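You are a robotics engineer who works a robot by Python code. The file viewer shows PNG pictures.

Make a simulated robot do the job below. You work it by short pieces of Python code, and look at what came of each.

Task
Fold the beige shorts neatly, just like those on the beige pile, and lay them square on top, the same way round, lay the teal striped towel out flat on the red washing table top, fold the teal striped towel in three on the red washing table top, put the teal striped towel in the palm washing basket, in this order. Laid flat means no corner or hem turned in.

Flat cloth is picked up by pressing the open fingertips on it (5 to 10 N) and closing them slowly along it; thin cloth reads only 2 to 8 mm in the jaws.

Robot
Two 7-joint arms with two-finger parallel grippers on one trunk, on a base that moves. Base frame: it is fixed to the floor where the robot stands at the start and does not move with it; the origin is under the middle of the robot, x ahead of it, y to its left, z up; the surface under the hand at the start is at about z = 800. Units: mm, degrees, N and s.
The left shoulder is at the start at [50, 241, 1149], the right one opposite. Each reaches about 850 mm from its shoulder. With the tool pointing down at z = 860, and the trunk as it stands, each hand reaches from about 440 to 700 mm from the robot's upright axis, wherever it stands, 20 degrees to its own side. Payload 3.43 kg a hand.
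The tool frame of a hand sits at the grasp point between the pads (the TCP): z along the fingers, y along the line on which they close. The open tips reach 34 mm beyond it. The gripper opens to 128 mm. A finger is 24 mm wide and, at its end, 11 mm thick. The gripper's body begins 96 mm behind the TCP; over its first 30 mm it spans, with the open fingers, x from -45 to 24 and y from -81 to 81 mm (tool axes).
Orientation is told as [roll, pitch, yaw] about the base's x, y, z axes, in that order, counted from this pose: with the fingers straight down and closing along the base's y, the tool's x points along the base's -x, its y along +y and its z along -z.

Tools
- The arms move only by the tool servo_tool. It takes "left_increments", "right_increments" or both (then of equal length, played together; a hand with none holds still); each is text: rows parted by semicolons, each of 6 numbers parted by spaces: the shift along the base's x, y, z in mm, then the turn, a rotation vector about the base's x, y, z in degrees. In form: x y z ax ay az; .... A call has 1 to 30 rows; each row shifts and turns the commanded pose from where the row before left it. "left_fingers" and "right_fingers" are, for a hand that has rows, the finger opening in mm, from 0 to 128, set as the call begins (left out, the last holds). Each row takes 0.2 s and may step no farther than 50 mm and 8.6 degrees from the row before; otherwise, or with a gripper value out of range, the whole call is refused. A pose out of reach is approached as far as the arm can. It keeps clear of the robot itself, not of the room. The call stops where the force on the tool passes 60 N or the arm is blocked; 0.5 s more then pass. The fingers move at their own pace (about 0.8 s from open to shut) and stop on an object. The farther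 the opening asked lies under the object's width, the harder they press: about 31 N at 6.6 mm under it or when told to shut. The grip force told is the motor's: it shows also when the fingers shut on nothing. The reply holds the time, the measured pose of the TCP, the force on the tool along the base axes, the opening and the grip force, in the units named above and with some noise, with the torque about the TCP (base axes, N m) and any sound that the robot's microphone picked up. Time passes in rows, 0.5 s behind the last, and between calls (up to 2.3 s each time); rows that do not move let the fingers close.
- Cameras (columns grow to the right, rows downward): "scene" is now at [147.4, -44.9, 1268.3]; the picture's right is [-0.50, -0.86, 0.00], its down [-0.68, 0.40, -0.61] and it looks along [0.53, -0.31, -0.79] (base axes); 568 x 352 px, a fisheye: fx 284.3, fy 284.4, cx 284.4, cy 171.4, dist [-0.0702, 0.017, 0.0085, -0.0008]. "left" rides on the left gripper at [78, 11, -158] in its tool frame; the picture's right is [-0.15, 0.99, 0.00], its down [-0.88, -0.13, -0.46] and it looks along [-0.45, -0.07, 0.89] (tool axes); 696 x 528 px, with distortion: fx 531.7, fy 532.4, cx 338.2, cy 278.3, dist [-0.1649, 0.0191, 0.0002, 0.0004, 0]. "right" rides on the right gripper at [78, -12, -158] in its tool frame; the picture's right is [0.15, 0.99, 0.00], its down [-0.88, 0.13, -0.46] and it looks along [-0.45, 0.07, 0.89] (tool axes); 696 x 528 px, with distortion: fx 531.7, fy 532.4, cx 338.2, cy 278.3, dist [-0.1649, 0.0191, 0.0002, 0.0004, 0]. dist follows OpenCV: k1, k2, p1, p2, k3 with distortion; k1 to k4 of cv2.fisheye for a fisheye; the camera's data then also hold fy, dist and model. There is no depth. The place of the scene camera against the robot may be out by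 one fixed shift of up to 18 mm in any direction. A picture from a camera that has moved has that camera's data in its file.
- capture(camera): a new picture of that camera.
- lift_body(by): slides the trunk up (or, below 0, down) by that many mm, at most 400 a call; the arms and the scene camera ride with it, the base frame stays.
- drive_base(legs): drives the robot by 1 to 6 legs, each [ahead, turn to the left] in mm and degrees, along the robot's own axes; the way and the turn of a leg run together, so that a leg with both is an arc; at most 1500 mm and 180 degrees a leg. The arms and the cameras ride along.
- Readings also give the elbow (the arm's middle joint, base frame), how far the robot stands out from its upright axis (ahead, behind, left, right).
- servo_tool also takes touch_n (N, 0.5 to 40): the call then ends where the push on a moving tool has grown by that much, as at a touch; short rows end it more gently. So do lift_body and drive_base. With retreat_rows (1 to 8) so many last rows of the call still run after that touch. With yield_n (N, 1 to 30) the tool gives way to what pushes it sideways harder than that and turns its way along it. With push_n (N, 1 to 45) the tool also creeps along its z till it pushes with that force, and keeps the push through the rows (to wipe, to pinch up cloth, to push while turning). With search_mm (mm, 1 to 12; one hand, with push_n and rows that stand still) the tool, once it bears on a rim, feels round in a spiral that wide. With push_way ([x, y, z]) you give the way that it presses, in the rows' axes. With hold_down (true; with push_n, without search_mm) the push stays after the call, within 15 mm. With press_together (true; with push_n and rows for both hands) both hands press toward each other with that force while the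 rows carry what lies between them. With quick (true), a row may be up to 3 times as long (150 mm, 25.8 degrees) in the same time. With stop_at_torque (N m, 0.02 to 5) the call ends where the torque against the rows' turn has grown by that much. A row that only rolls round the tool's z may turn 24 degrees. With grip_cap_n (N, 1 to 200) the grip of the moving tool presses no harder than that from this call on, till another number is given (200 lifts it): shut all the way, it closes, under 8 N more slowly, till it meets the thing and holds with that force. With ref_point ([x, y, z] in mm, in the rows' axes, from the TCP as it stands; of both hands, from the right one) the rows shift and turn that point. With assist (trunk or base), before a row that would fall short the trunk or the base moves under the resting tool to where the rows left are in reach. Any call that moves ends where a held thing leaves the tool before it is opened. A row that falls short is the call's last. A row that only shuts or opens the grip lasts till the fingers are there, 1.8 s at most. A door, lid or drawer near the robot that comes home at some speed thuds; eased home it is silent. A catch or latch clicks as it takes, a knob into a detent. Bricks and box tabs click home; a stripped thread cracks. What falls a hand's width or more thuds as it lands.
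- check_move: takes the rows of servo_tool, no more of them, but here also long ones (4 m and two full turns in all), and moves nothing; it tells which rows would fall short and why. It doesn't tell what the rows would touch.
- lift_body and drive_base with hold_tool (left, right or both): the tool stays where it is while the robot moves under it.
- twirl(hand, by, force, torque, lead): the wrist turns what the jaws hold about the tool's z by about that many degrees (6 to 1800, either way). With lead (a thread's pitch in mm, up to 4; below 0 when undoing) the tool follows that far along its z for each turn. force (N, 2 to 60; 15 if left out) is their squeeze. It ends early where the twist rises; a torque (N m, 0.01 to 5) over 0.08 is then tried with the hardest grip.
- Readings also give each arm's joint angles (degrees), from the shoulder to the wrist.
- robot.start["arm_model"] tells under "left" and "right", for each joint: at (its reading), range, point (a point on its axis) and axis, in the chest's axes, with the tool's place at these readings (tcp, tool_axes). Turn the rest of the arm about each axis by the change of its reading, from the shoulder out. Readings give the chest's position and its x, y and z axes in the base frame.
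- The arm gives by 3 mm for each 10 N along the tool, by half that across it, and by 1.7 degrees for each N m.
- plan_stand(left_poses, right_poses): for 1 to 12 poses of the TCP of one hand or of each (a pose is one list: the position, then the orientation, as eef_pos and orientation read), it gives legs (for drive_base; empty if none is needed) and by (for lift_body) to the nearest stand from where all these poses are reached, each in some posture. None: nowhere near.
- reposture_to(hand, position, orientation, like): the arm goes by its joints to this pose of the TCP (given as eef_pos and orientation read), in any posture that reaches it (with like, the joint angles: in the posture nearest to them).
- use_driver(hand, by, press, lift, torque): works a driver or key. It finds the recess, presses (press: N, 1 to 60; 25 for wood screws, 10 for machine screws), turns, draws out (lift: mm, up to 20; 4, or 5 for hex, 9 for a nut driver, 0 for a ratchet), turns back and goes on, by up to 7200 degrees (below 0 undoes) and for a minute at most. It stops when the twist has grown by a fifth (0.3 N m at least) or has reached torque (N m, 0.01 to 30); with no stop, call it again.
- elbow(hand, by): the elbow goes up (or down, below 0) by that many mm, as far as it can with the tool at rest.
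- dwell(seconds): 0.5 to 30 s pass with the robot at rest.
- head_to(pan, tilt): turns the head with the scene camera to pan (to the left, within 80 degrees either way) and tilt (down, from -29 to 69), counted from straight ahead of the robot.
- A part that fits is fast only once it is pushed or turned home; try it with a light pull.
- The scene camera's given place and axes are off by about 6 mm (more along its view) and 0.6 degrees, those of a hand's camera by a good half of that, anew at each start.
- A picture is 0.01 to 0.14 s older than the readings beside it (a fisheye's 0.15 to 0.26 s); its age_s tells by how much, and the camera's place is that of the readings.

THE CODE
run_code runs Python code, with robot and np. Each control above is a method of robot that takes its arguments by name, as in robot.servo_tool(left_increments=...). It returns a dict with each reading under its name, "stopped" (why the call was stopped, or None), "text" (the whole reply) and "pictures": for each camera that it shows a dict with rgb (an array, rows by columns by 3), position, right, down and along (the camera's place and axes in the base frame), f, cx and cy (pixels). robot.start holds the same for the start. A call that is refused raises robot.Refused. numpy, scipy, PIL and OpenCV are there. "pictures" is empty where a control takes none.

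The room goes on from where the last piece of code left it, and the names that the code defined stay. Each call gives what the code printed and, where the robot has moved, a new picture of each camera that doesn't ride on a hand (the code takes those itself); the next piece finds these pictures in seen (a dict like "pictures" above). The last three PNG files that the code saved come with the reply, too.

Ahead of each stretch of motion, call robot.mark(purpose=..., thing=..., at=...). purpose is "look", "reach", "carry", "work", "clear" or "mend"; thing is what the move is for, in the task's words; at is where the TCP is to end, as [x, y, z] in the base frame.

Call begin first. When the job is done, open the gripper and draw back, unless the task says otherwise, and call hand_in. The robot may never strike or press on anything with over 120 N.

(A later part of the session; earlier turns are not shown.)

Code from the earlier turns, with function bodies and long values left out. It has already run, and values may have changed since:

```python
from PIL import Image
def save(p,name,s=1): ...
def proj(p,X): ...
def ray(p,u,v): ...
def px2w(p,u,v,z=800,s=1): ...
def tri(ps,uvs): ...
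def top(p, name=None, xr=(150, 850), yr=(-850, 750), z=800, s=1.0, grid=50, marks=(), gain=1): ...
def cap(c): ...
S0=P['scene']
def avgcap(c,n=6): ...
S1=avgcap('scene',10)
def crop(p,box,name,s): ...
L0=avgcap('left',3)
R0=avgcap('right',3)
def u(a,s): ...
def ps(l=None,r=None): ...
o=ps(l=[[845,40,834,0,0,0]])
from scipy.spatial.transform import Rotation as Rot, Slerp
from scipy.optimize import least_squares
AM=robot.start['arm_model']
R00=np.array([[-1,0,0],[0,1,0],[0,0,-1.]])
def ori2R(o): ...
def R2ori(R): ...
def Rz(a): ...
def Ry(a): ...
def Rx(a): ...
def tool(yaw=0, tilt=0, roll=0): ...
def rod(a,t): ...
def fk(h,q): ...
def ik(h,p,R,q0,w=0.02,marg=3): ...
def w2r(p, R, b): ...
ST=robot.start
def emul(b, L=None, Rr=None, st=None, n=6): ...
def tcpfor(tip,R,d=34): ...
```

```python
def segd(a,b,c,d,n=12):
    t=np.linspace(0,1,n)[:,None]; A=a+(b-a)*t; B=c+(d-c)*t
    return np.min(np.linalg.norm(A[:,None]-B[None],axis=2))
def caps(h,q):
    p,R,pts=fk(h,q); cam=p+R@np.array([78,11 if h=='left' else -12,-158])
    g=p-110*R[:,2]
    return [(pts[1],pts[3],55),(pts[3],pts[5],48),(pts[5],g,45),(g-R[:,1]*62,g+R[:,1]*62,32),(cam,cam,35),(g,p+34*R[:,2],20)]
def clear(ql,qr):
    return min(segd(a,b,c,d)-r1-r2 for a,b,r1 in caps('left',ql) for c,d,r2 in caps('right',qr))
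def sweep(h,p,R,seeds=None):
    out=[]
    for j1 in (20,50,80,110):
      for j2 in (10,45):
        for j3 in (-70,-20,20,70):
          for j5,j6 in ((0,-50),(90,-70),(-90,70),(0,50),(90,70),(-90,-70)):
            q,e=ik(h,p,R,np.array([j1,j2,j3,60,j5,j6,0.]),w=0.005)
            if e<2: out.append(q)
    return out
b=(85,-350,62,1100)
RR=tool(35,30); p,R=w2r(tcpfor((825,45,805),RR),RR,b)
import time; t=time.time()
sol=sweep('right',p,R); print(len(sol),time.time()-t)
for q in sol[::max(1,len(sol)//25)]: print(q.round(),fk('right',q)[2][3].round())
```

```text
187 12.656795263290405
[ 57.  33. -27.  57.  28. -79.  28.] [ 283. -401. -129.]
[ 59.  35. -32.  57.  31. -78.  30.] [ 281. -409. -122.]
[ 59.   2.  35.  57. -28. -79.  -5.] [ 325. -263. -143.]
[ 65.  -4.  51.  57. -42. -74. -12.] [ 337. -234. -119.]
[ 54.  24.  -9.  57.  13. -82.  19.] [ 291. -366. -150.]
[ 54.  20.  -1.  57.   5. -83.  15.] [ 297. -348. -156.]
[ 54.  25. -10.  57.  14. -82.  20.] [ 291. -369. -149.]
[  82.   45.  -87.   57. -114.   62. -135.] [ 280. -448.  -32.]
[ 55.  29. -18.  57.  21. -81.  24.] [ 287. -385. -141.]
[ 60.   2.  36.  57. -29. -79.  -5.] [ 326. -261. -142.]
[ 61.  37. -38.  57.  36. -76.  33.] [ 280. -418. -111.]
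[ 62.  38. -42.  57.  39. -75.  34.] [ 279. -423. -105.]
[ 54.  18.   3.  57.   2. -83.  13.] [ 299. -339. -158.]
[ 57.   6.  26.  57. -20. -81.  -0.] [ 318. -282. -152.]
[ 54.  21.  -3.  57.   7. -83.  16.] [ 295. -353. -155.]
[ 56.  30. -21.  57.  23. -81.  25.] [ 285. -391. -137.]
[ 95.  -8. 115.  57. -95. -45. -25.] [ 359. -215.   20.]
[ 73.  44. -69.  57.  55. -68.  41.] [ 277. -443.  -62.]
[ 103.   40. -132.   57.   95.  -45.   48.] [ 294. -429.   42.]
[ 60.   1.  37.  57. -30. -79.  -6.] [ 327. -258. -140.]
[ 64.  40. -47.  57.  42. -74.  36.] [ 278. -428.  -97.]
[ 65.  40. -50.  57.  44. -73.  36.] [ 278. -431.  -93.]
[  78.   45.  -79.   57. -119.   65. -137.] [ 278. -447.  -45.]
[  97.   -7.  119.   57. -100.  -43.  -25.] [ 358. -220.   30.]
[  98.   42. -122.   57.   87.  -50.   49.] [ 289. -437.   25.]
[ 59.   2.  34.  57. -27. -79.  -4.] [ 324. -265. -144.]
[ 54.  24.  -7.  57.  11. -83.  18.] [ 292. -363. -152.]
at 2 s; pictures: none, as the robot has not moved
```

```python
def fam(h,p,R):
    out=[]
    sg=1 if h=='right' else -1
    for j3 in (-120,-90,-60,-30,0,30,60,90,120):
        for j5s in (1,):
            q,e=ik(h,p,R,np.array([70,25,j3,60,-j3*.8,-70,0.]),w=0.01)
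            if e<2: out.append(q)
    return out
for b,yl,tl,yr,tr in [((85,-350,15,1100),0,0,15,35),((85,-350,15,1200),0,0,15,40),((85,-400,15,1100),0,0,15,35),((85,-400,25,1100),30,0,35,35),((85,-400,25,1180),30,0,35,40),((75,-450,25,1120),30,0,35,35),((75,-500,35,1120),30,10,35,35),((70,-600,45,1120),30,20,35,35)]:
    RL=tool(yl,tl); RR=tool(yr,tr)
    Fl=fam('left',*w2r(tcpfor((370,-380,815),RL),RL,b)); Fr=fam('right',*w2r(tcpfor((795,-305,815),RR),RR,b))
    print(b,len(Fl),len(Fr))
    if Fl and Fr:
        ql=Fl[len(Fl)//2]
        print('  L',ql.round(),fk('left',ql)[2][[3,5]].round().tolist())
        print('  ',[(int(q[2]),int(clear(ql,q))) for q in Fr])
```

```text
(85, -350, 15, 1100) 7 7
  L [  66.   -9.  -76.  104.   69. -112.   91.] [[328.0, 172.0, -121.0], [268.0, -103.0, -15.0]]
   [(-101, 105), (-78, 93), (-55, 63), (-38, 31), (-19, -9), (-14, -22), (-12, -27)]
(85, -350, 15, 1200) 7 7
  L [  44.   -8.  -76.  100.   45. -112.   78.] [[267.0, 181.0, -214.0], [268.0, -103.0, -115.0]]
   [(-96, 115), (-76, 111), (-56, 81), (-40, 45), (-25, 3), (-22, -4), (3, -71)]
(85, -400, 15, 1100) 7 7
  L [  66.   -0.  -75.  112.   72. -112.   90.] [[335.0, 221.0, -122.0], [281.0, -54.0, -15.0]]
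   [(-104, 128), (-80, 111), (-57, 82), (-50, 70), (-33, 36), (-9, -22), (-7, -27)]
(85, -400, 25, 1100) 7 8
  L [  66.   -9.  -76.  104.   69. -112.  111.] [[328.0, 172.0, -121.0], [267.0, -102.0, -15.0]]
   [(-100, 127), (-76, 125), (-52, 116), (-29, 80), (-10, 36), (2, 0), (25, -52), (25, -52)]
(85, -400, 25, 1180) 7 7
  L [  49.   -8.  -77.  101.   51. -112.  102.] [[284.0, 181.0, -196.0], [267.0, -102.0, -95.0]]
   [(-93, 150), (-74, 143), (-52, 122), (-30, 85), (-11, 37), (4, -14), (12, -40)]
(75, -450, 25, 1120) 7 8
  L [  62.   -1.  -74.  108.   66. -112.  105.] [[327.0, 219.0, -140.0], [297.0, -61.0, -35.0]]
   [(-103, 165), (-78, 151), (-54, 128), (-33, 94), (-20, 65), (-3, 22), (2, 3), (21, -53)]
(75, -500, 35, 1120) 7 8
  L [  63.   -2.  -78.  111.   58. -112.   98.] [[328.0, 211.0, -136.0], [264.0, -67.0, -39.0]]
   [(-102, 164), (-77, 164), (-52, 150), (-28, 114), (-10, 70), (-1, 44), (12, -4), (31, -64)]
(70, -600, 45, 1120) 7 9
  L [  56.    4.  -73.  115.   41. -112.   76.] [[310.0, 242.0, -171.0], [279.0, -33.0, -51.0]]
   [(-105, 200), (-78, 200), (-52, 182), (-26, 145), (-3, 89), (1, 73), (34, -24), (42, -38), (137, 64)]
at 2 s; pictures: none, as the robot has not moved
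```

```python
def stand_of(legs,st=None):
    x,y,h=(st or ST)['robot x, y, heading']
    for a,t in legs:
        if abs(t)>1e-6 and abs(a)>1e-6:
            Rr=a/np.radians(t); x+=Rr*(np.sin(np.radians(h+t))-np.sin(np.radians(h))); y+=-Rr*(np.cos(np.radians(h+t))-np.cos(np.radians(h)))
        else: x+=a*np.cos(np.radians(h)); y+=a*np.sin(np.radians(h))
        h+=t
    return np.round([x,y,h],1)
def edge(y): return 240+(y+50)*0.078
for y in (-700,-400,-100,300,600):
    for d in (480,520,560,600):
        o=robot.plan_stand(left_poses=[[edge(y)+d-40,y+241,834,0,0,0]],right_poses=[[edge(y)+d-40,y-241,834,0,0,0]])
        if o['legs'] is None: print(y,d,None); break
        s=stand_of(o['legs']); print(y,d,s,o['by'],'clear',round(edge(s[1])-s[0]))
for y in (-700,-400,-100,300):
    for d in (600,640,680):
        o=robot.plan_stand(right_poses=[[edge(y)+d,y,834,0,0,0]])
        if o['legs'] is None: print(y,d,None); break
        s=stand_of(o['legs']); print(y,d,s,o['by'],'clear',round(edge(s[1])-s[0]))
```

```text
-700 480 [  -2.6 -680.9    0. ] -100.0 clear 193
-700 520 None
-400 480 [  72.3 -380.9    0. ] 0.0 clear 142
-400 520 [  72.3 -380.9    0. ] 0.0 clear 142
-400 560 None
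-100 480 [ 72.4 -80.9   0. ] 0.0 clear 165
-100 520 None
300 480 None
600 480 [522.4 969.1   0. ] -300.0 clear -203
600 520 [522.4 969.1   0. ] 0.0 clear -203
600 560 [522.4 969.1   0. ] 0.0 clear -203
600 600 [522.4 969.1   0. ] 0.0 clear -203
-700 600 [  -2.6 -530.9   60. ] -200.0 clear 205
-700 640 None
-400 600 [  -2.6 -380.9   90. ] -100.0 clear 217
-400 640 None
-100 600 [ 72.4 -80.9  90. ] -200.0 clear 165
-100 640 [ 72.4 -80.9  90. ] -200.0 clear 165
-100 680 None
300 600 [672.9 893.7   0. ] 0.0 clear -359
300 640 [672.9 893.7   0. ] 0.0 clear -359
300 680 [672.9 893.7   0. ] 0.0 clear -359
at 2 s; pictures: scene
```

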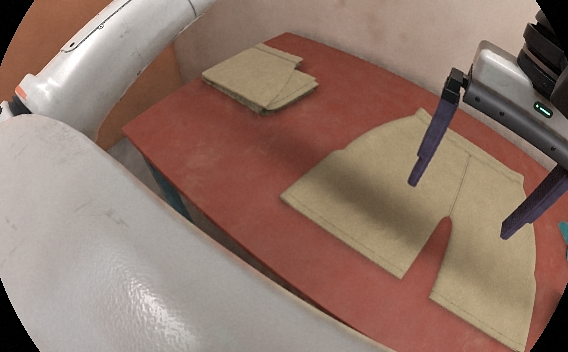

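```python
C0=np.array([545.,-105.]); ang=-4.9
ex=np.array([np.cos(np.radians(ang)),np.sin(np.radians(ang))]); ey=np.array([-ex[1],ex[0]])
def loc(p): d=np.array(p[:2])-C0; return np.array([d@ex,d@ey])
def wor(a,s,z): return np.r_[C0+a*ex+s*ey,z]
print(loc((390,226)),loc((334,-406)),loc((364,-58)),loc((358,-126)),loc((830,62)),loc((795,-325)))
def foldpt(a,L,ph,z0=803,k=0.9):
    # ph 0..180; radius is k*L at 45 and 135 degrees
    r=L*(0.98-(0.98-k)*np.sin(np.radians(2*ph))**2) if 0<ph<180 else L
    return wor(a,r*np.cos(np.radians(ph)),z0+r*np.sin(np.radians(ph)))
aH,LH=-160,268; aW,LW=268,145
ql=np.array([80,20,-70,60,80,-70,60.]); qr=np.array([80,40,-75,57,60,-66,40.])
for ph,hd in [(0,65),(20,65),(40,65),(60,65),(75,65),(75,50),(75,35),(75,18),(90,18),(110,18),(130,18),(150,18),(175,18)]:
    b=(58,-330,hd,1149); f=ph/180
    RL=tool(0,25-25*f,-10*np.sin(np.radians(ph))+20*f); RR=tool(0,27+8*f,20*f)
    ql,el=ik('left',*w2r(tcpfor(foldpt(aH,LH,ph),RL),RL,b),ql)
    qr,er=ik('right',*w2r(tcpfor(foldpt(aW,LW,ph),RR),RR,b),qr)
    print(ph,hd,ql.round(),round(el),qr.round(),round(er),round(clear(ql,qr)))
```

```text
[-182.70652247  316.55066995] [-184.51836363 -317.92290494] [-184.353094     31.36776583] [-184.522815    -36.89621585] [269.69378325 190.73348756] [ 267.87804714 -197.84173438]
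0 65 [ 74.  -1. -80.  49.  79. -63. -18.] 0 [ 74.  41. -77.  44.  54. -73.  73.] 0 271
20 65 [ 83.  -1. -78.  57.  82. -74. -10.] 0 [ 76.  50. -76.  58.  54. -78.  75.] 0 266
40 65 [ 89.  -2. -76.  64.  85. -83.   0.] 0 [ 77.  59. -75.  71.  55. -81.  77.] 0 249
60 65 [ 96.  -5. -73.  69.  89. -90.  10.] 0 [ 78.  67. -73.  82.  57. -83.  78.] 0 236
75 65 [101. -10. -71.  72.  92. -95.  18.] 0 [ 78.  75. -72.  90.  59. -82.  78.] 0 224
75 50 [ 99.   9. -71.  89.  92. -98.  31.] 0 [ 83.  47. -75.  73.  56. -82.  72.] 0 228
75 35 [  98.   28.  -68.  104.   94. -101.   42.] 0 [ 87.  18. -76.  47.  56. -75.  62.] 0 227
75 18 [  97.   51.  -64.  120.   99. -104.   52.] 0 [ 90. -18. -76.   8.  60. -61.  44.] 31 167
90 18 [ 102.   38.  -66.  118.  103. -107.   65.] 0 [ 91. -15. -74.   8.  62. -63.  40.] 5 134
110 18 [ 104.   21.  -72.  116.  102. -105.   80.] 0 [ 91. -12. -72.   5.  64. -62.  34.] 26 64
130 18 [ 102.    6.  -80.  111.   98. -103.   88.] 0 [ 88.  -8. -70.   5.  66. -59.  28.] 50 18
150 18 [  98.   -9.  -88.  101.   94. -101.   92.] 0 [ 84.  -5. -68.   5.  68. -56.  22.] 68 1
175 18 [  72.  -20.  -90.   87.   72. -112.   88.] 15 [ 77.  -1. -64.   5.  72. -48.  12.] 76 -47
at 2 s; pictures: none, as the robot has not moved
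```

```python
def ik2(h,p,R,q0,j3=None):
    q0=np.array(q0,float); q0[3]=max(q0[3],35)
    if j3 is not None: q0[2]=j3
    return ik(h,p,R,q0)
def simfold(by,h1,h2,pt,cz=1149,rollL=0,rollR=15,verbose=False,bx=None):
    bx=edge(by)-157 if bx is None else bx
    ql=np.array([80,20,-80,60,80,-70,0.]); qr=np.array([80,40,-80,57,60,-66,60.]); worst=0; cl=999; ext=0
    for ph,hd in [(0,h1),(pt/2,h1),(pt,h1),(pt,(h1+h2)/2),(pt,h2),((pt+180)/2,h2),(160,h2),(177,h2)]:
        b=(bx,by,hd,cz); f=ph/180
        RL=tool(0,25-25*f,-12*np.sin(np.radians(ph))+rollL*f); RR=tool(0,27+11*min(1,2*f),rollR*min(1,2*f))
        ql,el=ik2('left',*w2r(tcpfor(foldpt(aH,LH,ph),RL),RL,b),ql,-90)
        qr,er=ik2('right',*w2r(tcpfor(foldpt(aW,LW,ph),RR),RR,b),qr,-85)
        c=clear(ql,qr); worst=max(worst,el,er); cl=min(cl,c)
        if verbose: print(round(ph),hd,ql.round(),round(el),qr.round(),round(er),round(c))
    return round(worst),round(cl)
for by in (-330,-370,-410):
    for h1,h2,pt in ((65,25,90),(65,20,100),(70,25,100),(70,30,90),(60,20,100)):
        print(by,h1,h2,pt,simfold(by,h1,h2,pt))
simfold(-370,65,25,95,verbose=True)
```

```text
-330 65 25 90 (0, 109)
-330 65 20 100 (0, 114)
-330 70 25 100 (0, 109)
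-330 70 30 90 (0, 99)
-330 60 20 100 (0, 114)
-370 65 25 90 (0, 130)
-370 65 20 100 (0, 130)
-370 70 25 100 (6, 130)
-370 70 30 90 (6, 126)
-370 60 20 100 (14, 130)
-410 65 25 90 (24, 146)
-410 65 20 100 (24, 136)
-410 70 25 100 (30, 146)
-410 70 30 90 (30, 146)
-410 60 20 100 (40, 136)
0 65 [ 77.  -7. -82.  32.  88. -62. -30.] 0 [ 79.  26. -84.  18.  61. -67.  64.] 0 271
48 65 [ 95.  -4. -80.  49. 100. -84. -12.] 0 [ 83.  58. -83.  73.  55. -76.  82.] 0 240
95 65 [108. -10. -79.  69. 113. -89.  16.] 0 [ 84.  83. -83. 102.  53. -72.  84.] 0 207
95 45.0 [112.  17. -85.  91. 115. -84.  31.] 0 [ 87.  48. -85.  82.  53. -70.  79.] 0 214
95 25 [117.  43. -89. 111. 116. -84.  44.] 0 [ 88.  10. -84.  50.  57. -63.  65.] 0 214
138 25 [113.  15. -95. 114. 108. -73.  71.] 0 [ 82.  28. -87.  71.  52. -60.  72.] 0 170
160 25 [ 106.   -1. -101.  107.  101.  -70.   80.] 0 [ 78.  33. -87.  76.  48. -57.  74.] 0 130
177 25 [  98.  -10. -107.   99.   94.  -70.   83.] 0 [ 73.  34. -87.  75.  45. -53.  75.] 0 133
at 2 s; pictures: none, as the robot has not moved
```

```python
def show(r,keys=('eef_pos','orientation','force','gripper_width','grip_force','joint angles')):
    global ST
    ST=r
    print('t',r['time_s'],'stopped:',r['stopped'],'base',r['robot x, y, heading'],'chest',r['chest position'])
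    for h in('left','right'): print(' ',h,*[f"{k}={r[h+'_'+k]}" for k in keys])
    ex_=[l for l in r['text'].split('\n') if not l.startswith(('time_s','left_','right_','trunk travel','robot x','stands out','chest ','head pan'))]
    if ex_: print('  ',ex_)
robot.mark(purpose='reach',thing='beige shorts',at=[415,205,880])
r=robot.drive_base(legs=[[0,77]]); show(r)
R1=avgcap('right',4); save(R1,'r.png',1.5)
top(R1,'t1.png',s=2.5,yr=(300,760),xr=(500,950),z=830)
```

```text
t 5.5 stopped: None base [-1.9, -1.2, 76.9] chest [0.3, -0.2, 1149.3]
  left eef_pos=[129.2, 349.5, 1062.6] orientation=[-0.1, 0.0, 77.0] force=[-0.4, 1.1, 0.2] gripper_width=127.9 grip_force=0.0 joint angles=[106.0, 4.7, -80.0, 91.2, 106.5, -100.4, 89.4]
  right eef_pos=[448.6, 239.3, 1152.0] orientation=[0.0, 0.1, 77.0] force=[-0.6, -0.2, -0.6] gripper_width=127.9 grip_force=0.1 joint angles=[0.4, 121.3, 24.2, 106.4, -52.3, 101.3, -152.9]
at 6 s; pictures: scene, r.png, t1.png
```

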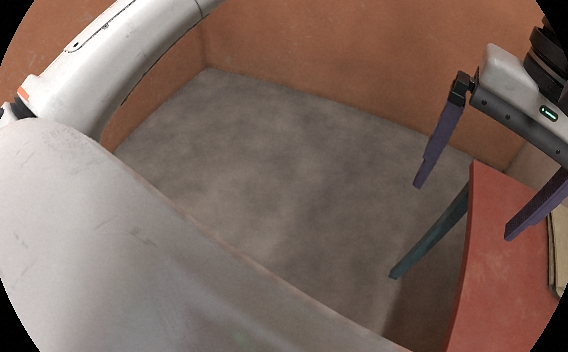

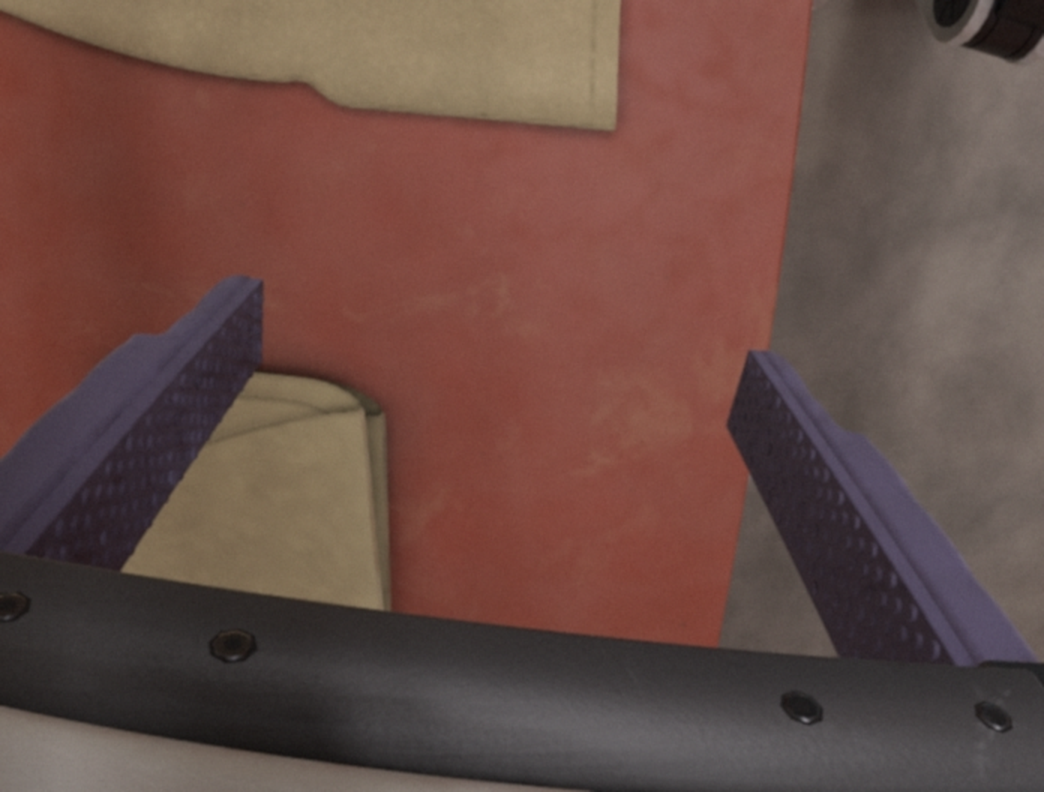

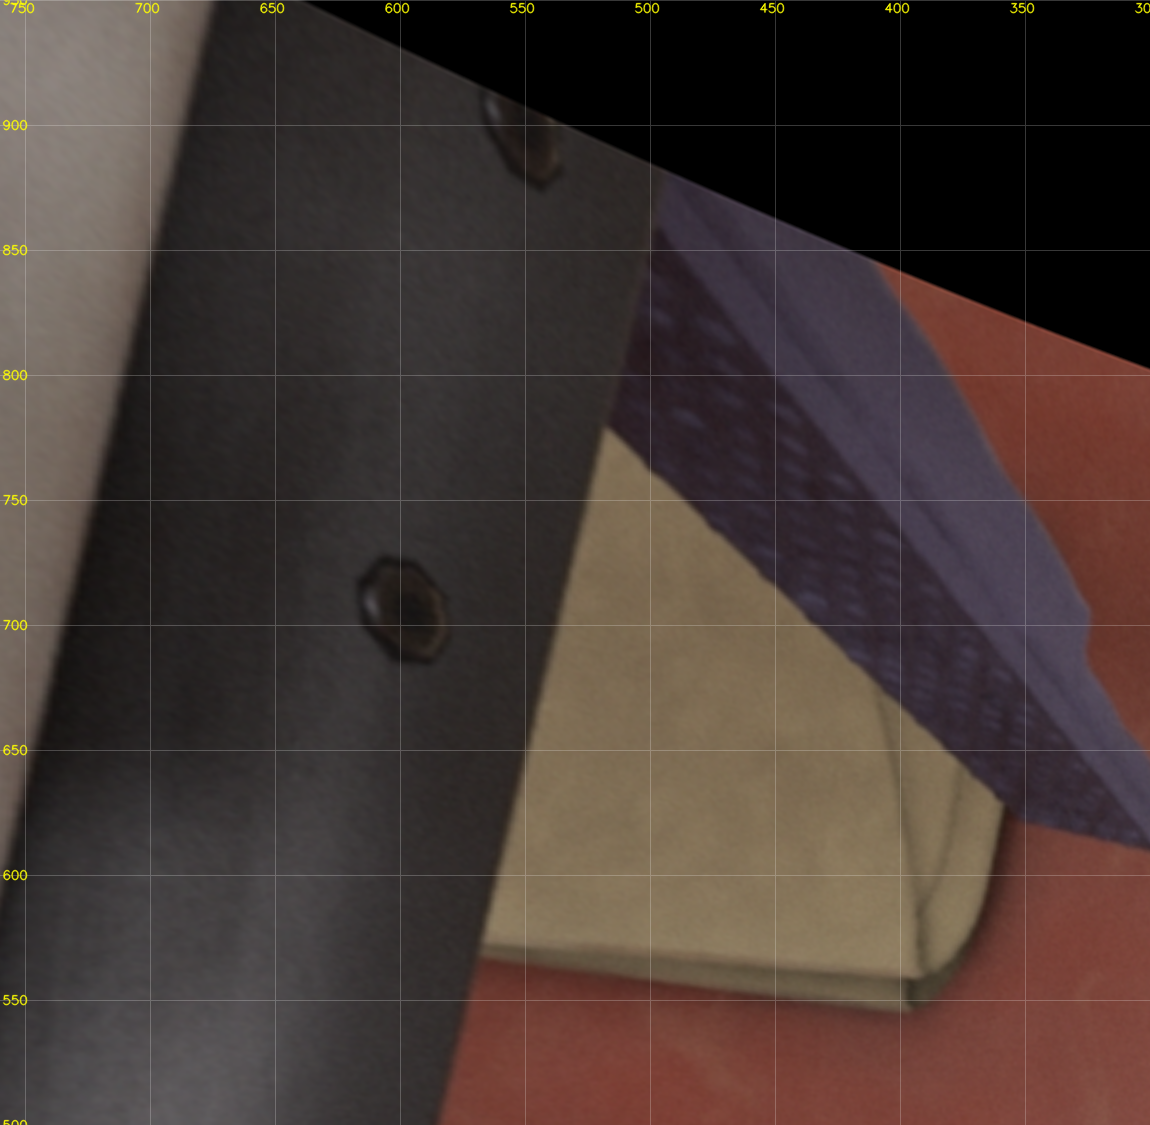

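```python
def cr(a): return (190+(a[0]+.5)/9-.5,25+(a[1]+.5)/9-.5)
print(tri([S1,R1],[cr((697,742)),u((365,408),1.5)]), tri([S1,R1],[cr((635,797)),u((386,412),1.5)]))
x0,y0,h0=ST['robot x, y, heading']; tx,ty=60,-345
hm=np.degrees(np.arctan2(y0-ty,x0-tx)); ch=np.hypot(tx-x0,ty-y0); dt=-22
arc=ch*np.radians(abs(dt))/2/np.sin(np.radians(abs(dt))/2)
legs=[[0,hm-dt/2-h0],[-arc,dt],[0,65-(hm+dt/2)]]; print(legs,stand_of(legs))
r=robot.drive_base(legs=[[round(a,1),round(t,1)] for a,t in legs]); show(r)
r=robot.head_to(pan=-35,tilt=50); show(r)
S2=avgcap('scene',4); save(S2,'s.png',2.5)
top(S2,'t0.png',s=1.4,yr=(-500,400),xr=(200,950))
```

```text
(array([554.7, 388.1, 841.1]), [1.8, 1.8]) (array([545.1, 402.4, 821.4]), [2.3, 2.3])
[[0, np.float64(34.306556488695264)], [np.float64(-351.4832248650121), -22], [0, np.float64(-24.20655648869527)]] [  60. -345.   65.]
t 11.7 stopped: stopped in leg 2: the robot was blocked (the scanner: something stands in the base's way); the commanded pose is now the measured one base [28.3, -81.0, 106.6] chest [28.0, -78.5, 1149.3]
  left eef_pos=[-33.7, 289.1, 1062.5] orientation=[-0.2, 0.0, 106.8] force=[-1.1, -0.6, 0.9] gripper_width=127.9 grip_force=0.1 joint angles=[106.0, 4.7, -80.0, 91.2, 106.4, -100.4, 89.4]
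  right eef_pos=[298.4, 352.3, 1152.0] orientation=[0.0, 0.1, 106.8] force=[-0.5, -0.5, -1.1] gripper_width=127.9 grip_force=0.1 joint angles=[0.4, 121.3, 24.2, 106.4, -52.4, 101.3, -153.0]
   ['stops so far: 1', "stopped in leg 2: the robot was blocked (the scanner: something stands in the base's way); the commanded pose is now the measured one"]
t 13.5 stopped: None base [28.3, -81.0, 106.6] chest [28.0, -78.5, 1149.3]
  left eef_pos=[-33.7, 289.1, 1062.5] orientation=[-0.2, 0.0, 106.8] force=[-1.0, -0.6, 0.9] gripper_width=127.9 grip_force=0.1 joint angles=[106.0, 4.7, -80.0, 91.2, 106.4, -100.4, 89.4]
  right eef_pos=[298.4, 352.3, 1152.0] orientation=[0.0, 0.1, 106.8] force=[-0.5, -0.4, -1.1] gripper_width=127.9 grip_force=0.1 joint angles=[0.4, 121.3, 24.2, 106.4, -52.3, 101.3, -153.0]
   ['stops so far: 1']
at 14 s; pictures: scene, s.png, t0.png
```

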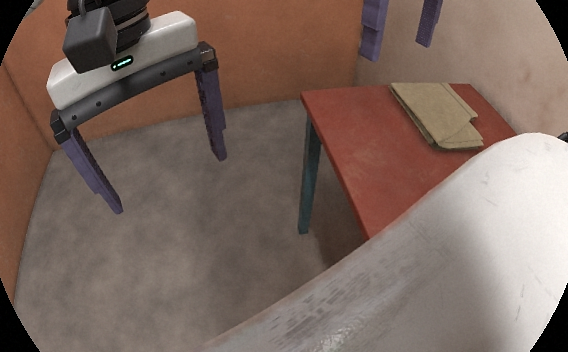

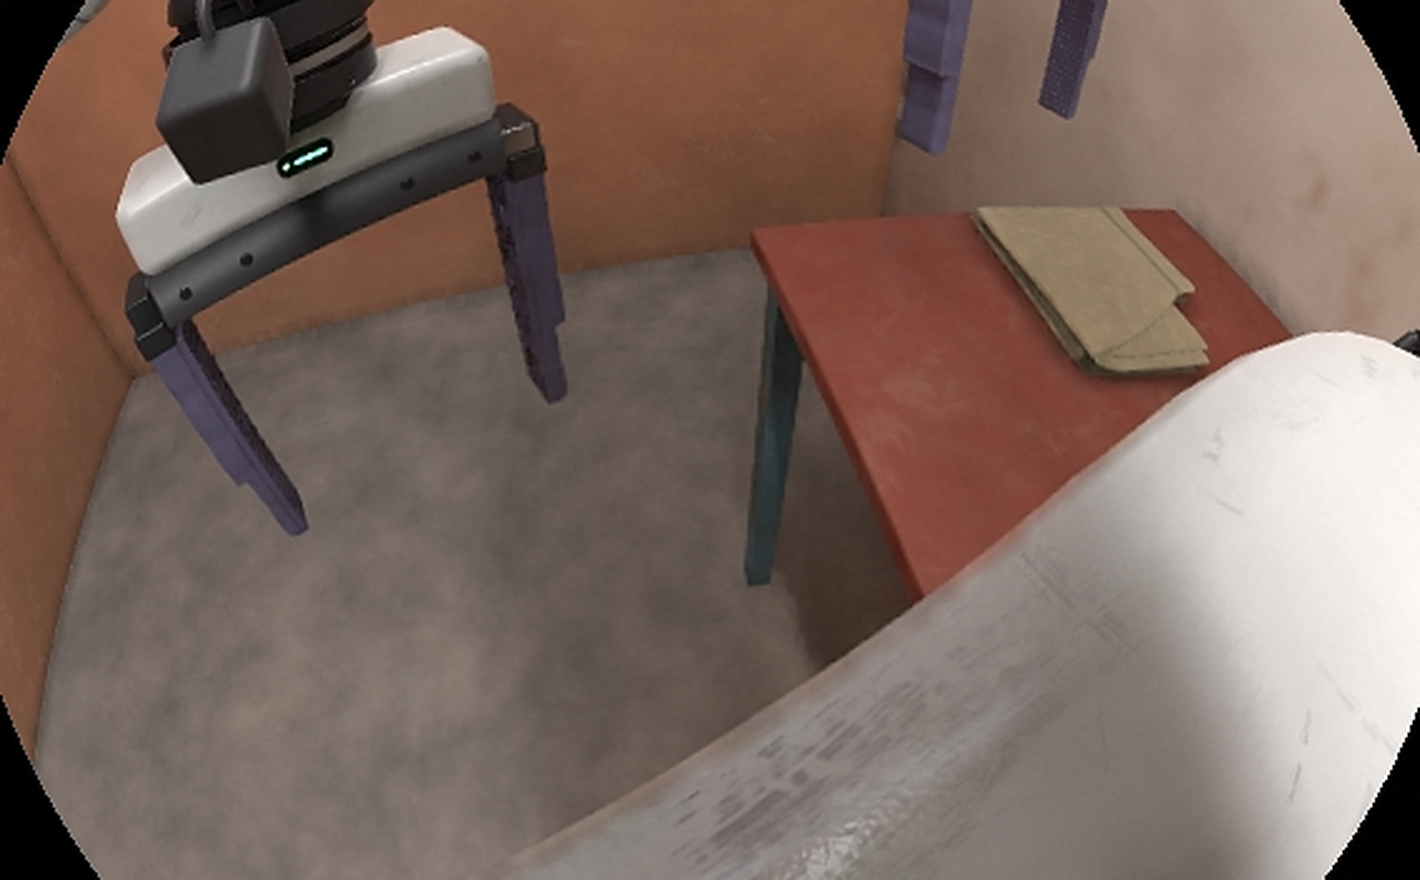

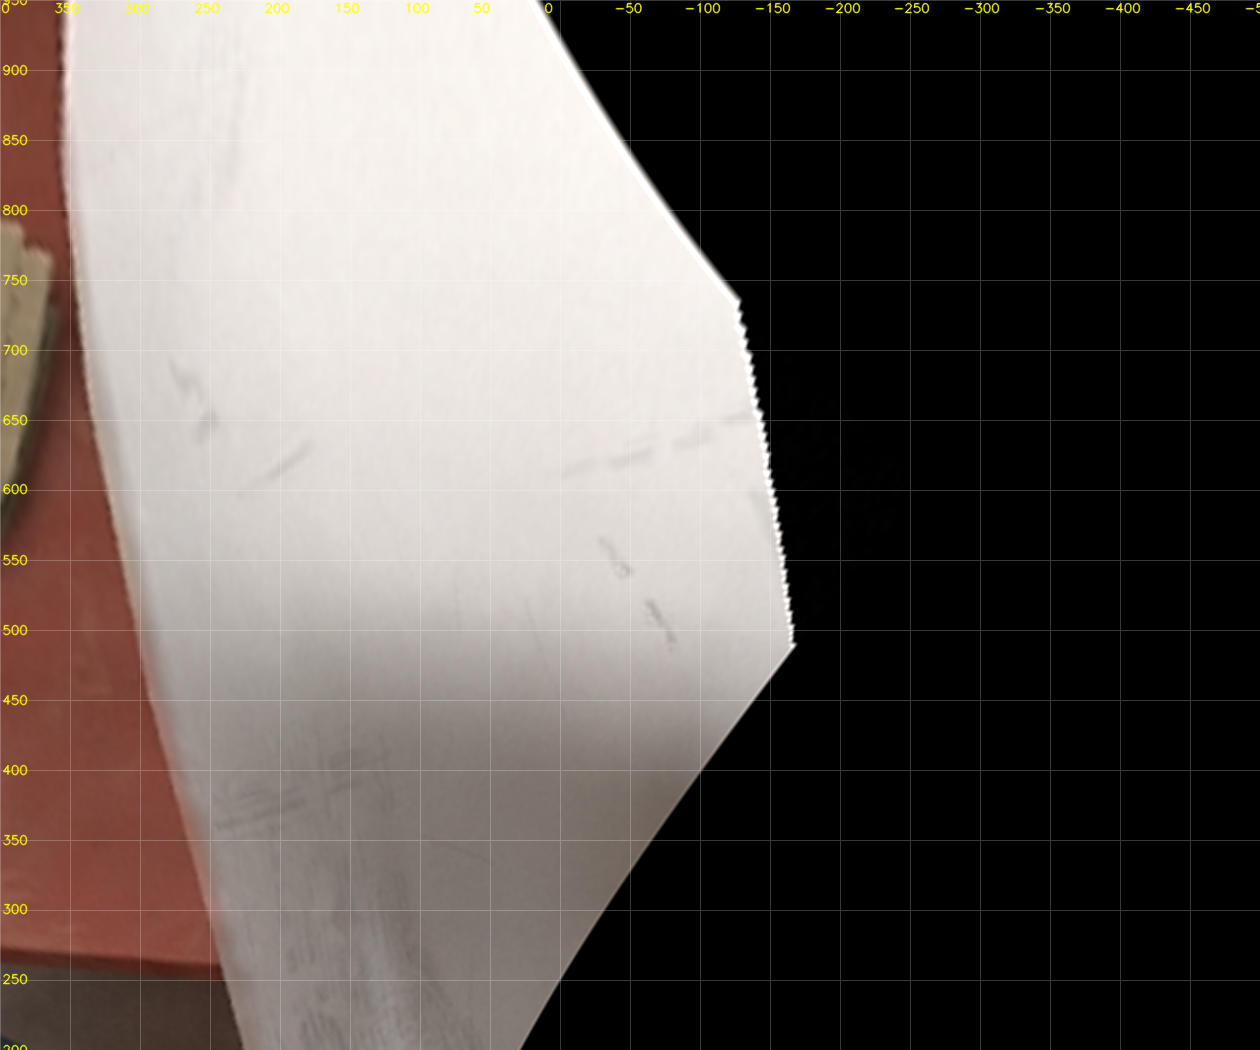

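```python
res=set()
for y in (-500,-400,-300,-200,-100,0,100,200):
    for d in (590,620,650,680):
      for hnd in ('right_poses','left_poses'):
        o=robot.plan_stand(**{hnd:[[edge(y)+d,y,834,0,0,0]]})
        if o['legs'] is None: continue
        s=stand_of(o['legs']); res.add((round(edge(s[1])-s[0]),round(s[0]),round(s[1]),round(s[2]),o['by']))
for y in (-500,-400,-300,-200,-100,0,100,200):
    for d in (480,510,540,570):
        o=robot.plan_stand(left_poses=[[edge(y)+d-40,y+241,834,0,0,0]],right_poses=[[edge(y)+d-40,y-241,834,0,0,0]])
        if o['legs'] is None: break
        s=stand_of(o['legs']); res.add((round(edge(s[1])-s[0]),round(s[0]),round(s[1]),round(s[2]),o['by']))
for x in sorted(res): print(x)
print(ST['stands out'])
```

```text
(-432, 748, 917, 17, -100.0)
(-432, 748, 917, 197, -100.0)
(-432, 748, 917, 197, 0.0)
(166, 79, 12, 92, -200.0)
(171, 42, -390, 92, -200.0)
(177, 86, 249, 77, -200.0)
(182, 50, -153, 77, -200.0)
(182, 50, -153, 92, -200.0)
(187, 13, -555, 77, -200.0)
[420.0, 280.0, 300.0, 580.0]
at 14 s; pictures: scene
```

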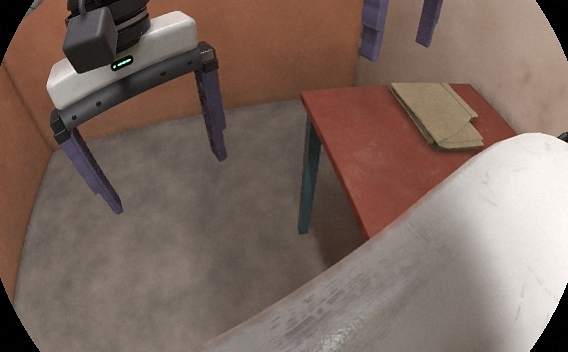

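```python
robot.mark(purpose='reach',thing='beige shorts',at=[415,205,880])
r=robot.drive_base(legs=[[0,-14.4],[-255,0],[0,-28]]); show(r)
S3=avgcap('scene',4); save(S3,'s.png',2.5)
top(S3,'t0.png',s=1.4,yr=(-500,400),xr=(200,950))
R2=avgcap('right',3); save(R2,'r.png',1.3)
```

```text
t 20.2 stopped: stopped in leg 2: the robot was blocked (the scanner: something stands in the base's way); the commanded pose is now the measured one base [36.0, -233.1, 92.9] chest [35.1, -233.1, 1149.3]
  left eef_pos=[64.3, 138.5, 1062.5] orientation=[-0.2, 0.0, 92.7] force=[-0.7, 0.5, 1.0] gripper_width=127.9 grip_force=0.0 joint angles=[106.0, 4.7, -80.0, 91.3, 106.4, -100.4, 89.4]
  right eef_pos=[402.0, 119.1, 1151.9] orientation=[0.0, 0.1, 92.8] force=[-0.2, -0.3, 0.4] gripper_width=127.9 grip_force=0.1 joint angles=[0.4, 121.2, 24.2, 106.4, -52.4, 101.3, -153.0]
   ['stops so far: 2', "stopped in leg 2: the robot was blocked (the scanner: something stands in the base's way); the commanded pose is now the measured one"]
at 20 s; pictures: scene, s.png, t0.png, r.png
```

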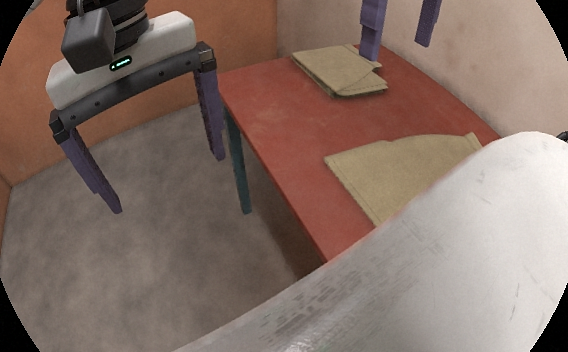

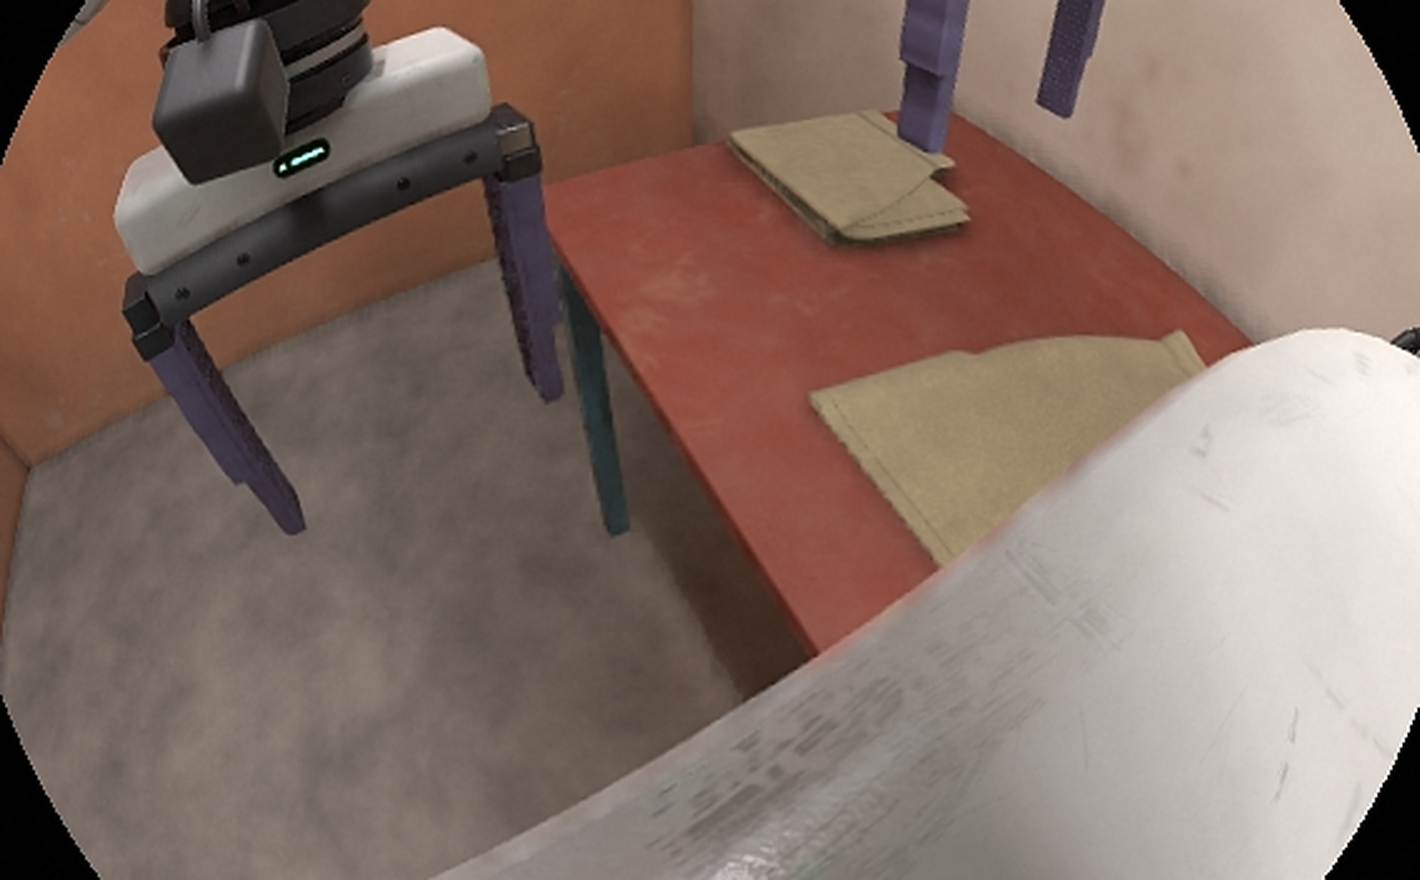

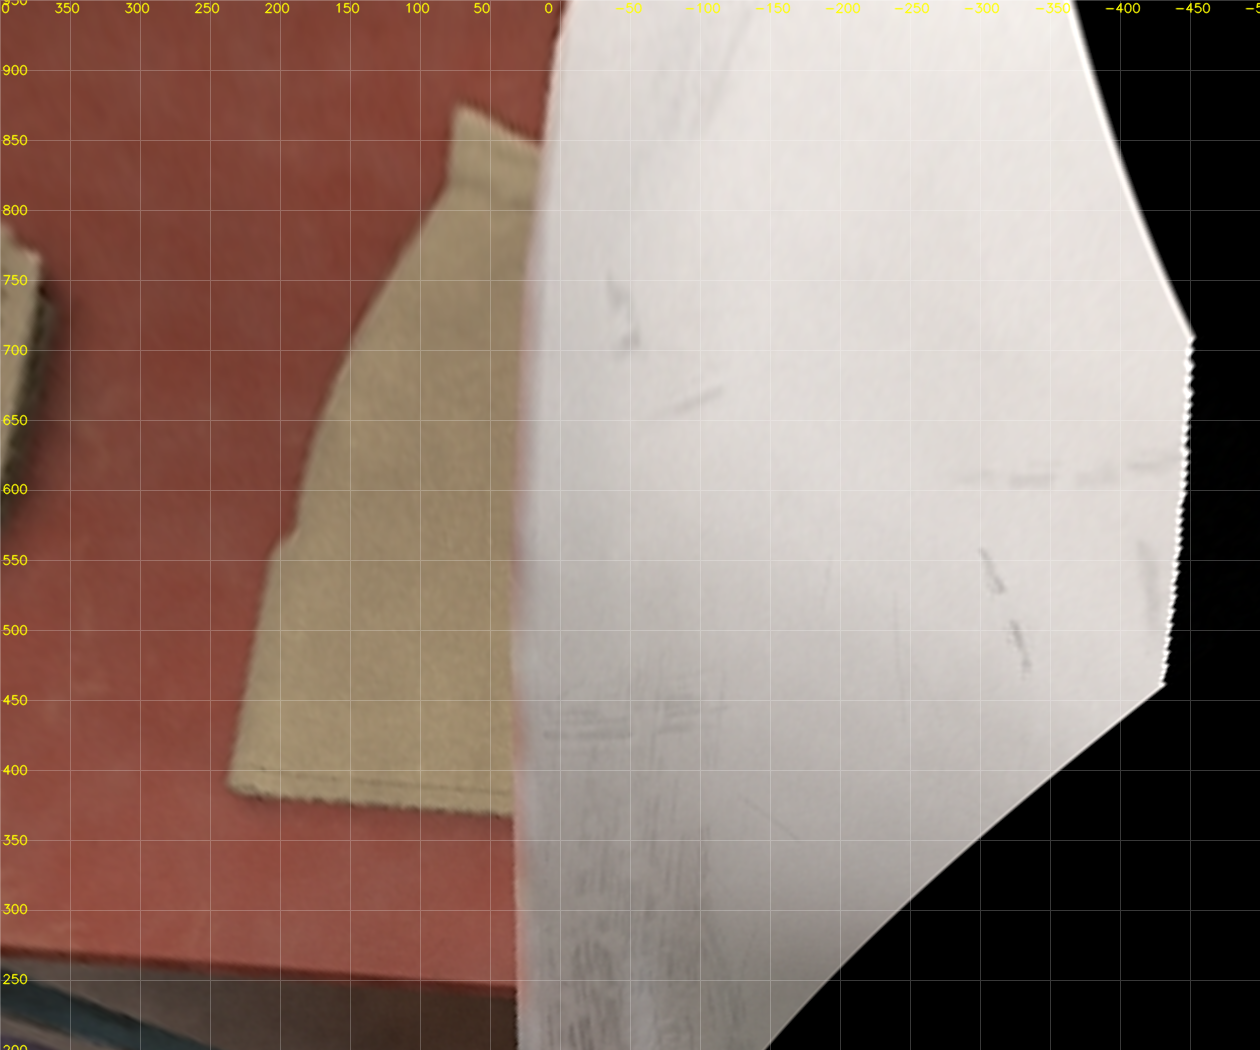

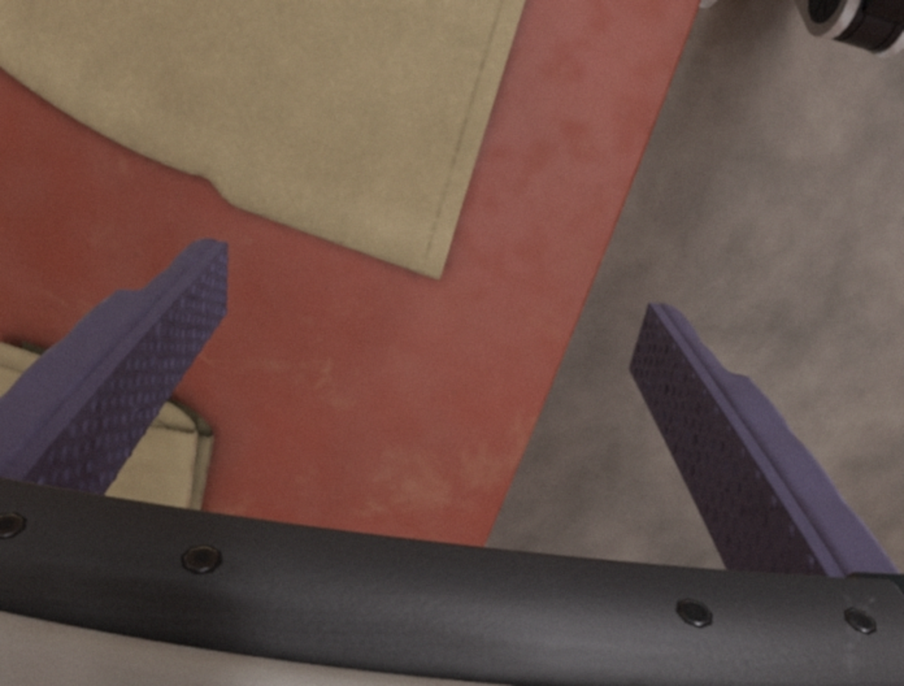

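```python
res=set()
for h in (25,40,55,70):
  for y in (-400,-330,-260,-150):
    for cl in (240,215,190,165,140):
        bx=edge(y)-cl; pl=np.array([bx,y,0])+Rz(h)@np.array([640,241,0]); pr=np.array([bx,y,0])+Rz(h)@np.array([640,-241,0])
        o=robot.plan_stand(left_poses=[[pl[0],pl[1],950,0,0,h]],right_poses=[[pr[0],pr[1],950,0,0,h]])
        if o['legs'] is None: continue
        s=stand_of(o['legs']); res.add((round(s[2]),round(edge(s[1])-s[0]),round(s[0]),round(s[1]),o['by']))
for x in sorted(res): print(x)
```

```text
(3, 144, 99, -4, 0.0)
(3, 154, 96, 70, 0.0)
(33, 209, 28, -83, 0.0)
(33, 219, 25, -8, 0.0)
(33, 228, 21, 66, 0.0)
(33, 238, 17, 141, 0.0)
(33, 248, 13, 216, 0.0)
(63, 228, 21, 66, 0.0)
(63, 238, 17, 141, 0.0)
(78, 209, 28, -83, 0.0)
(78, 219, 25, -8, 0.0)
(78, 228, 21, 66, 0.0)
(78, 238, 17, 141, 0.0)
(78, 248, 13, 216, 0.0)
(93, 209, 28, -83, 0.0)
(93, 219, 25, -8, 0.0)
(93, 228, 21, 66, 0.0)
(93, 238, 17, 141, 0.0)
(93, 248, 13, 216, 0.0)
(93, 274, -43, -162, 0.0)
at 20 s; pictures: scene
```

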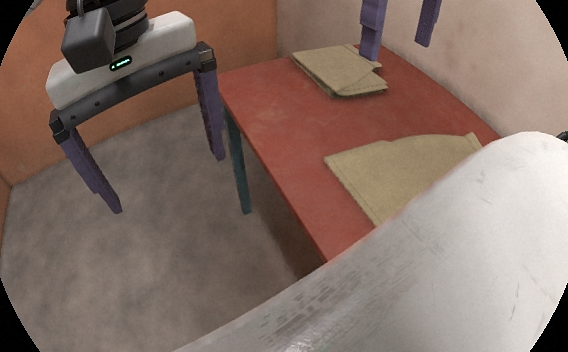

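```python
def simfold(bx,by,h1,h2,pt,cz=1149,verbose=False,tl=35,tr=38,yl=8,yr=8,rollL=5,rollR=15):
    ql=np.array([80,20,-80,60,80,-70,0.]); qr=np.array([80,40,-80,57,60,-66,60.]); worst=0; cl=999; mn=99
    for ph,hd in [(0,h1),(pt/2,h1),(pt,h1),(pt,(h1+h2)/2),(pt,h2),((pt+180)/2,h2),(160,h2),(177,h2)]:
        b=(bx,by,hd,cz); f=ph/180
        RL=tool(yl*(1-f),tl*(1-f),-12*np.sin(np.radians(ph))+rollL*f); RR=tool(yr*(1-f),tr+(42-tr)*min(1,2*f),rollR*min(1,2*f))
        ql,el=ik2('left',*w2r(tcpfor(foldpt(aH,LH,ph),RL),RL,b),ql,-90)
        qr,er=ik2('right',*w2r(tcpfor(foldpt(aW,LW,ph),RR),RR,b),qr,-85)
        c=clear(ql,qr); worst=max(worst,el,er); cl=min(cl,c); mn=min(mn,ql[3],qr[3])
        if verbose: print(round(ph),hd,ql.round(),round(el),qr.round(),round(er),round(c))
    return round(worst),round(cl),round(mn)
for by in (-300,-335):
    for h1,h2,pt in ((62,28,95),(66,28,95),(62,22,105),(58,28,95)):
        print(by,h1,h2,pt,simfold(edge(by)-215,by,h1,h2,pt))
simfold(3,-325,62,26,100,verbose=True)
```

```text
-300 62 28 95 (39, 86, 50)
-300 66 28 95 (39, 86, 55)
-300 62 22 105 (13, 82, 50)
-300 58 28 95 (39, 86, 42)
-335 62 28 95 (14, 96, 35)
-335 66 28 95 (14, 96, 43)
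-335 62 22 105 (0, 83, 35)
-335 58 28 95 (14, 96, 18)
0 62 [ 74.   2. -87.  55.  76. -48.  -1.] 0 [ 76.  38. -88.  40.  52. -59.  70.] 0 270
50 62 [ 94.  -2. -79.  64.  92. -75.   8.] 0 [ 80.  63. -83.  75.  50. -66.  74.] 0 240
100 62 [109. -18. -77.  69. 104. -85.  30.] 0 [ 81.  88. -83.  98.  54. -60.  73.] 0 160
100 44.0 [112.   4. -84.  88. 107. -81.  44.] 0 [ 85.  55. -85.  81.  53. -60.  69.] 0 215
100 26 [116.  26. -88. 105. 108. -80.  57.] 0 [ 86.  21. -84.  52.  58. -55.  56.] 0 200
140 26 [111.  -2. -95.  97. 104. -76.  73.] 0 [ 81.  35. -86.  68.  52. -52.  64.] 0 123
160 26 [ 105.  -16. -100.   86.  102.  -77.   75.] 0 [ 76.  39. -86.  70.  49. -48.  66.] 0 92
177 26 [ 76. -20. -90.  79.  74. -94.  72.] 13 [ 72.  39. -86.  69.  45. -45.  69.] 0 94
at 20 s; pictures: none, as the robot has not moved
```

```python
legs=[[0,-9.5],[-116,-20.4]]; print(stand_of(legs))
r=robot.drive_base(legs=legs); show(r)
S4=avgcap('scene',4); save(S4,'s.png',2.5)
top(S4,'t0.png',s=1.4,yr=(-500,400),xr=(200,950))
R3=avgcap('right',3); top(R3,'r.png',s=1.4,yr=(-500,400),xr=(200,950))
```

```text
[   2.6 -343.6   63. ]
t 22.8 stopped: None base [3.1, -347.6, 63.0] chest [1.1, -345.2, 1149.3]
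  left eef_pos=[212.1, -38.1, 1062.3] orientation=[-0.2, 0.0, 62.8] force=[-0.1, 1.4, -0.2] gripper_width=127.9 grip_force=0.0 joint angles=[105.9, 4.7, -80.0, 91.2, 106.4, -100.4, 89.4]
  right eef_pos=[494.9, -223.2, 1151.6] orientation=[0.0, 0.1, 62.8] force=[0.5, -0.5, 0.1] gripper_width=127.9 grip_force=0.0 joint angles=[0.4, 121.2, 24.2, 106.4, -52.4, 101.3, -153.0]
   ['stops so far: 2']
at 23 s; pictures: scene, s.png, t0.png, r.png
```

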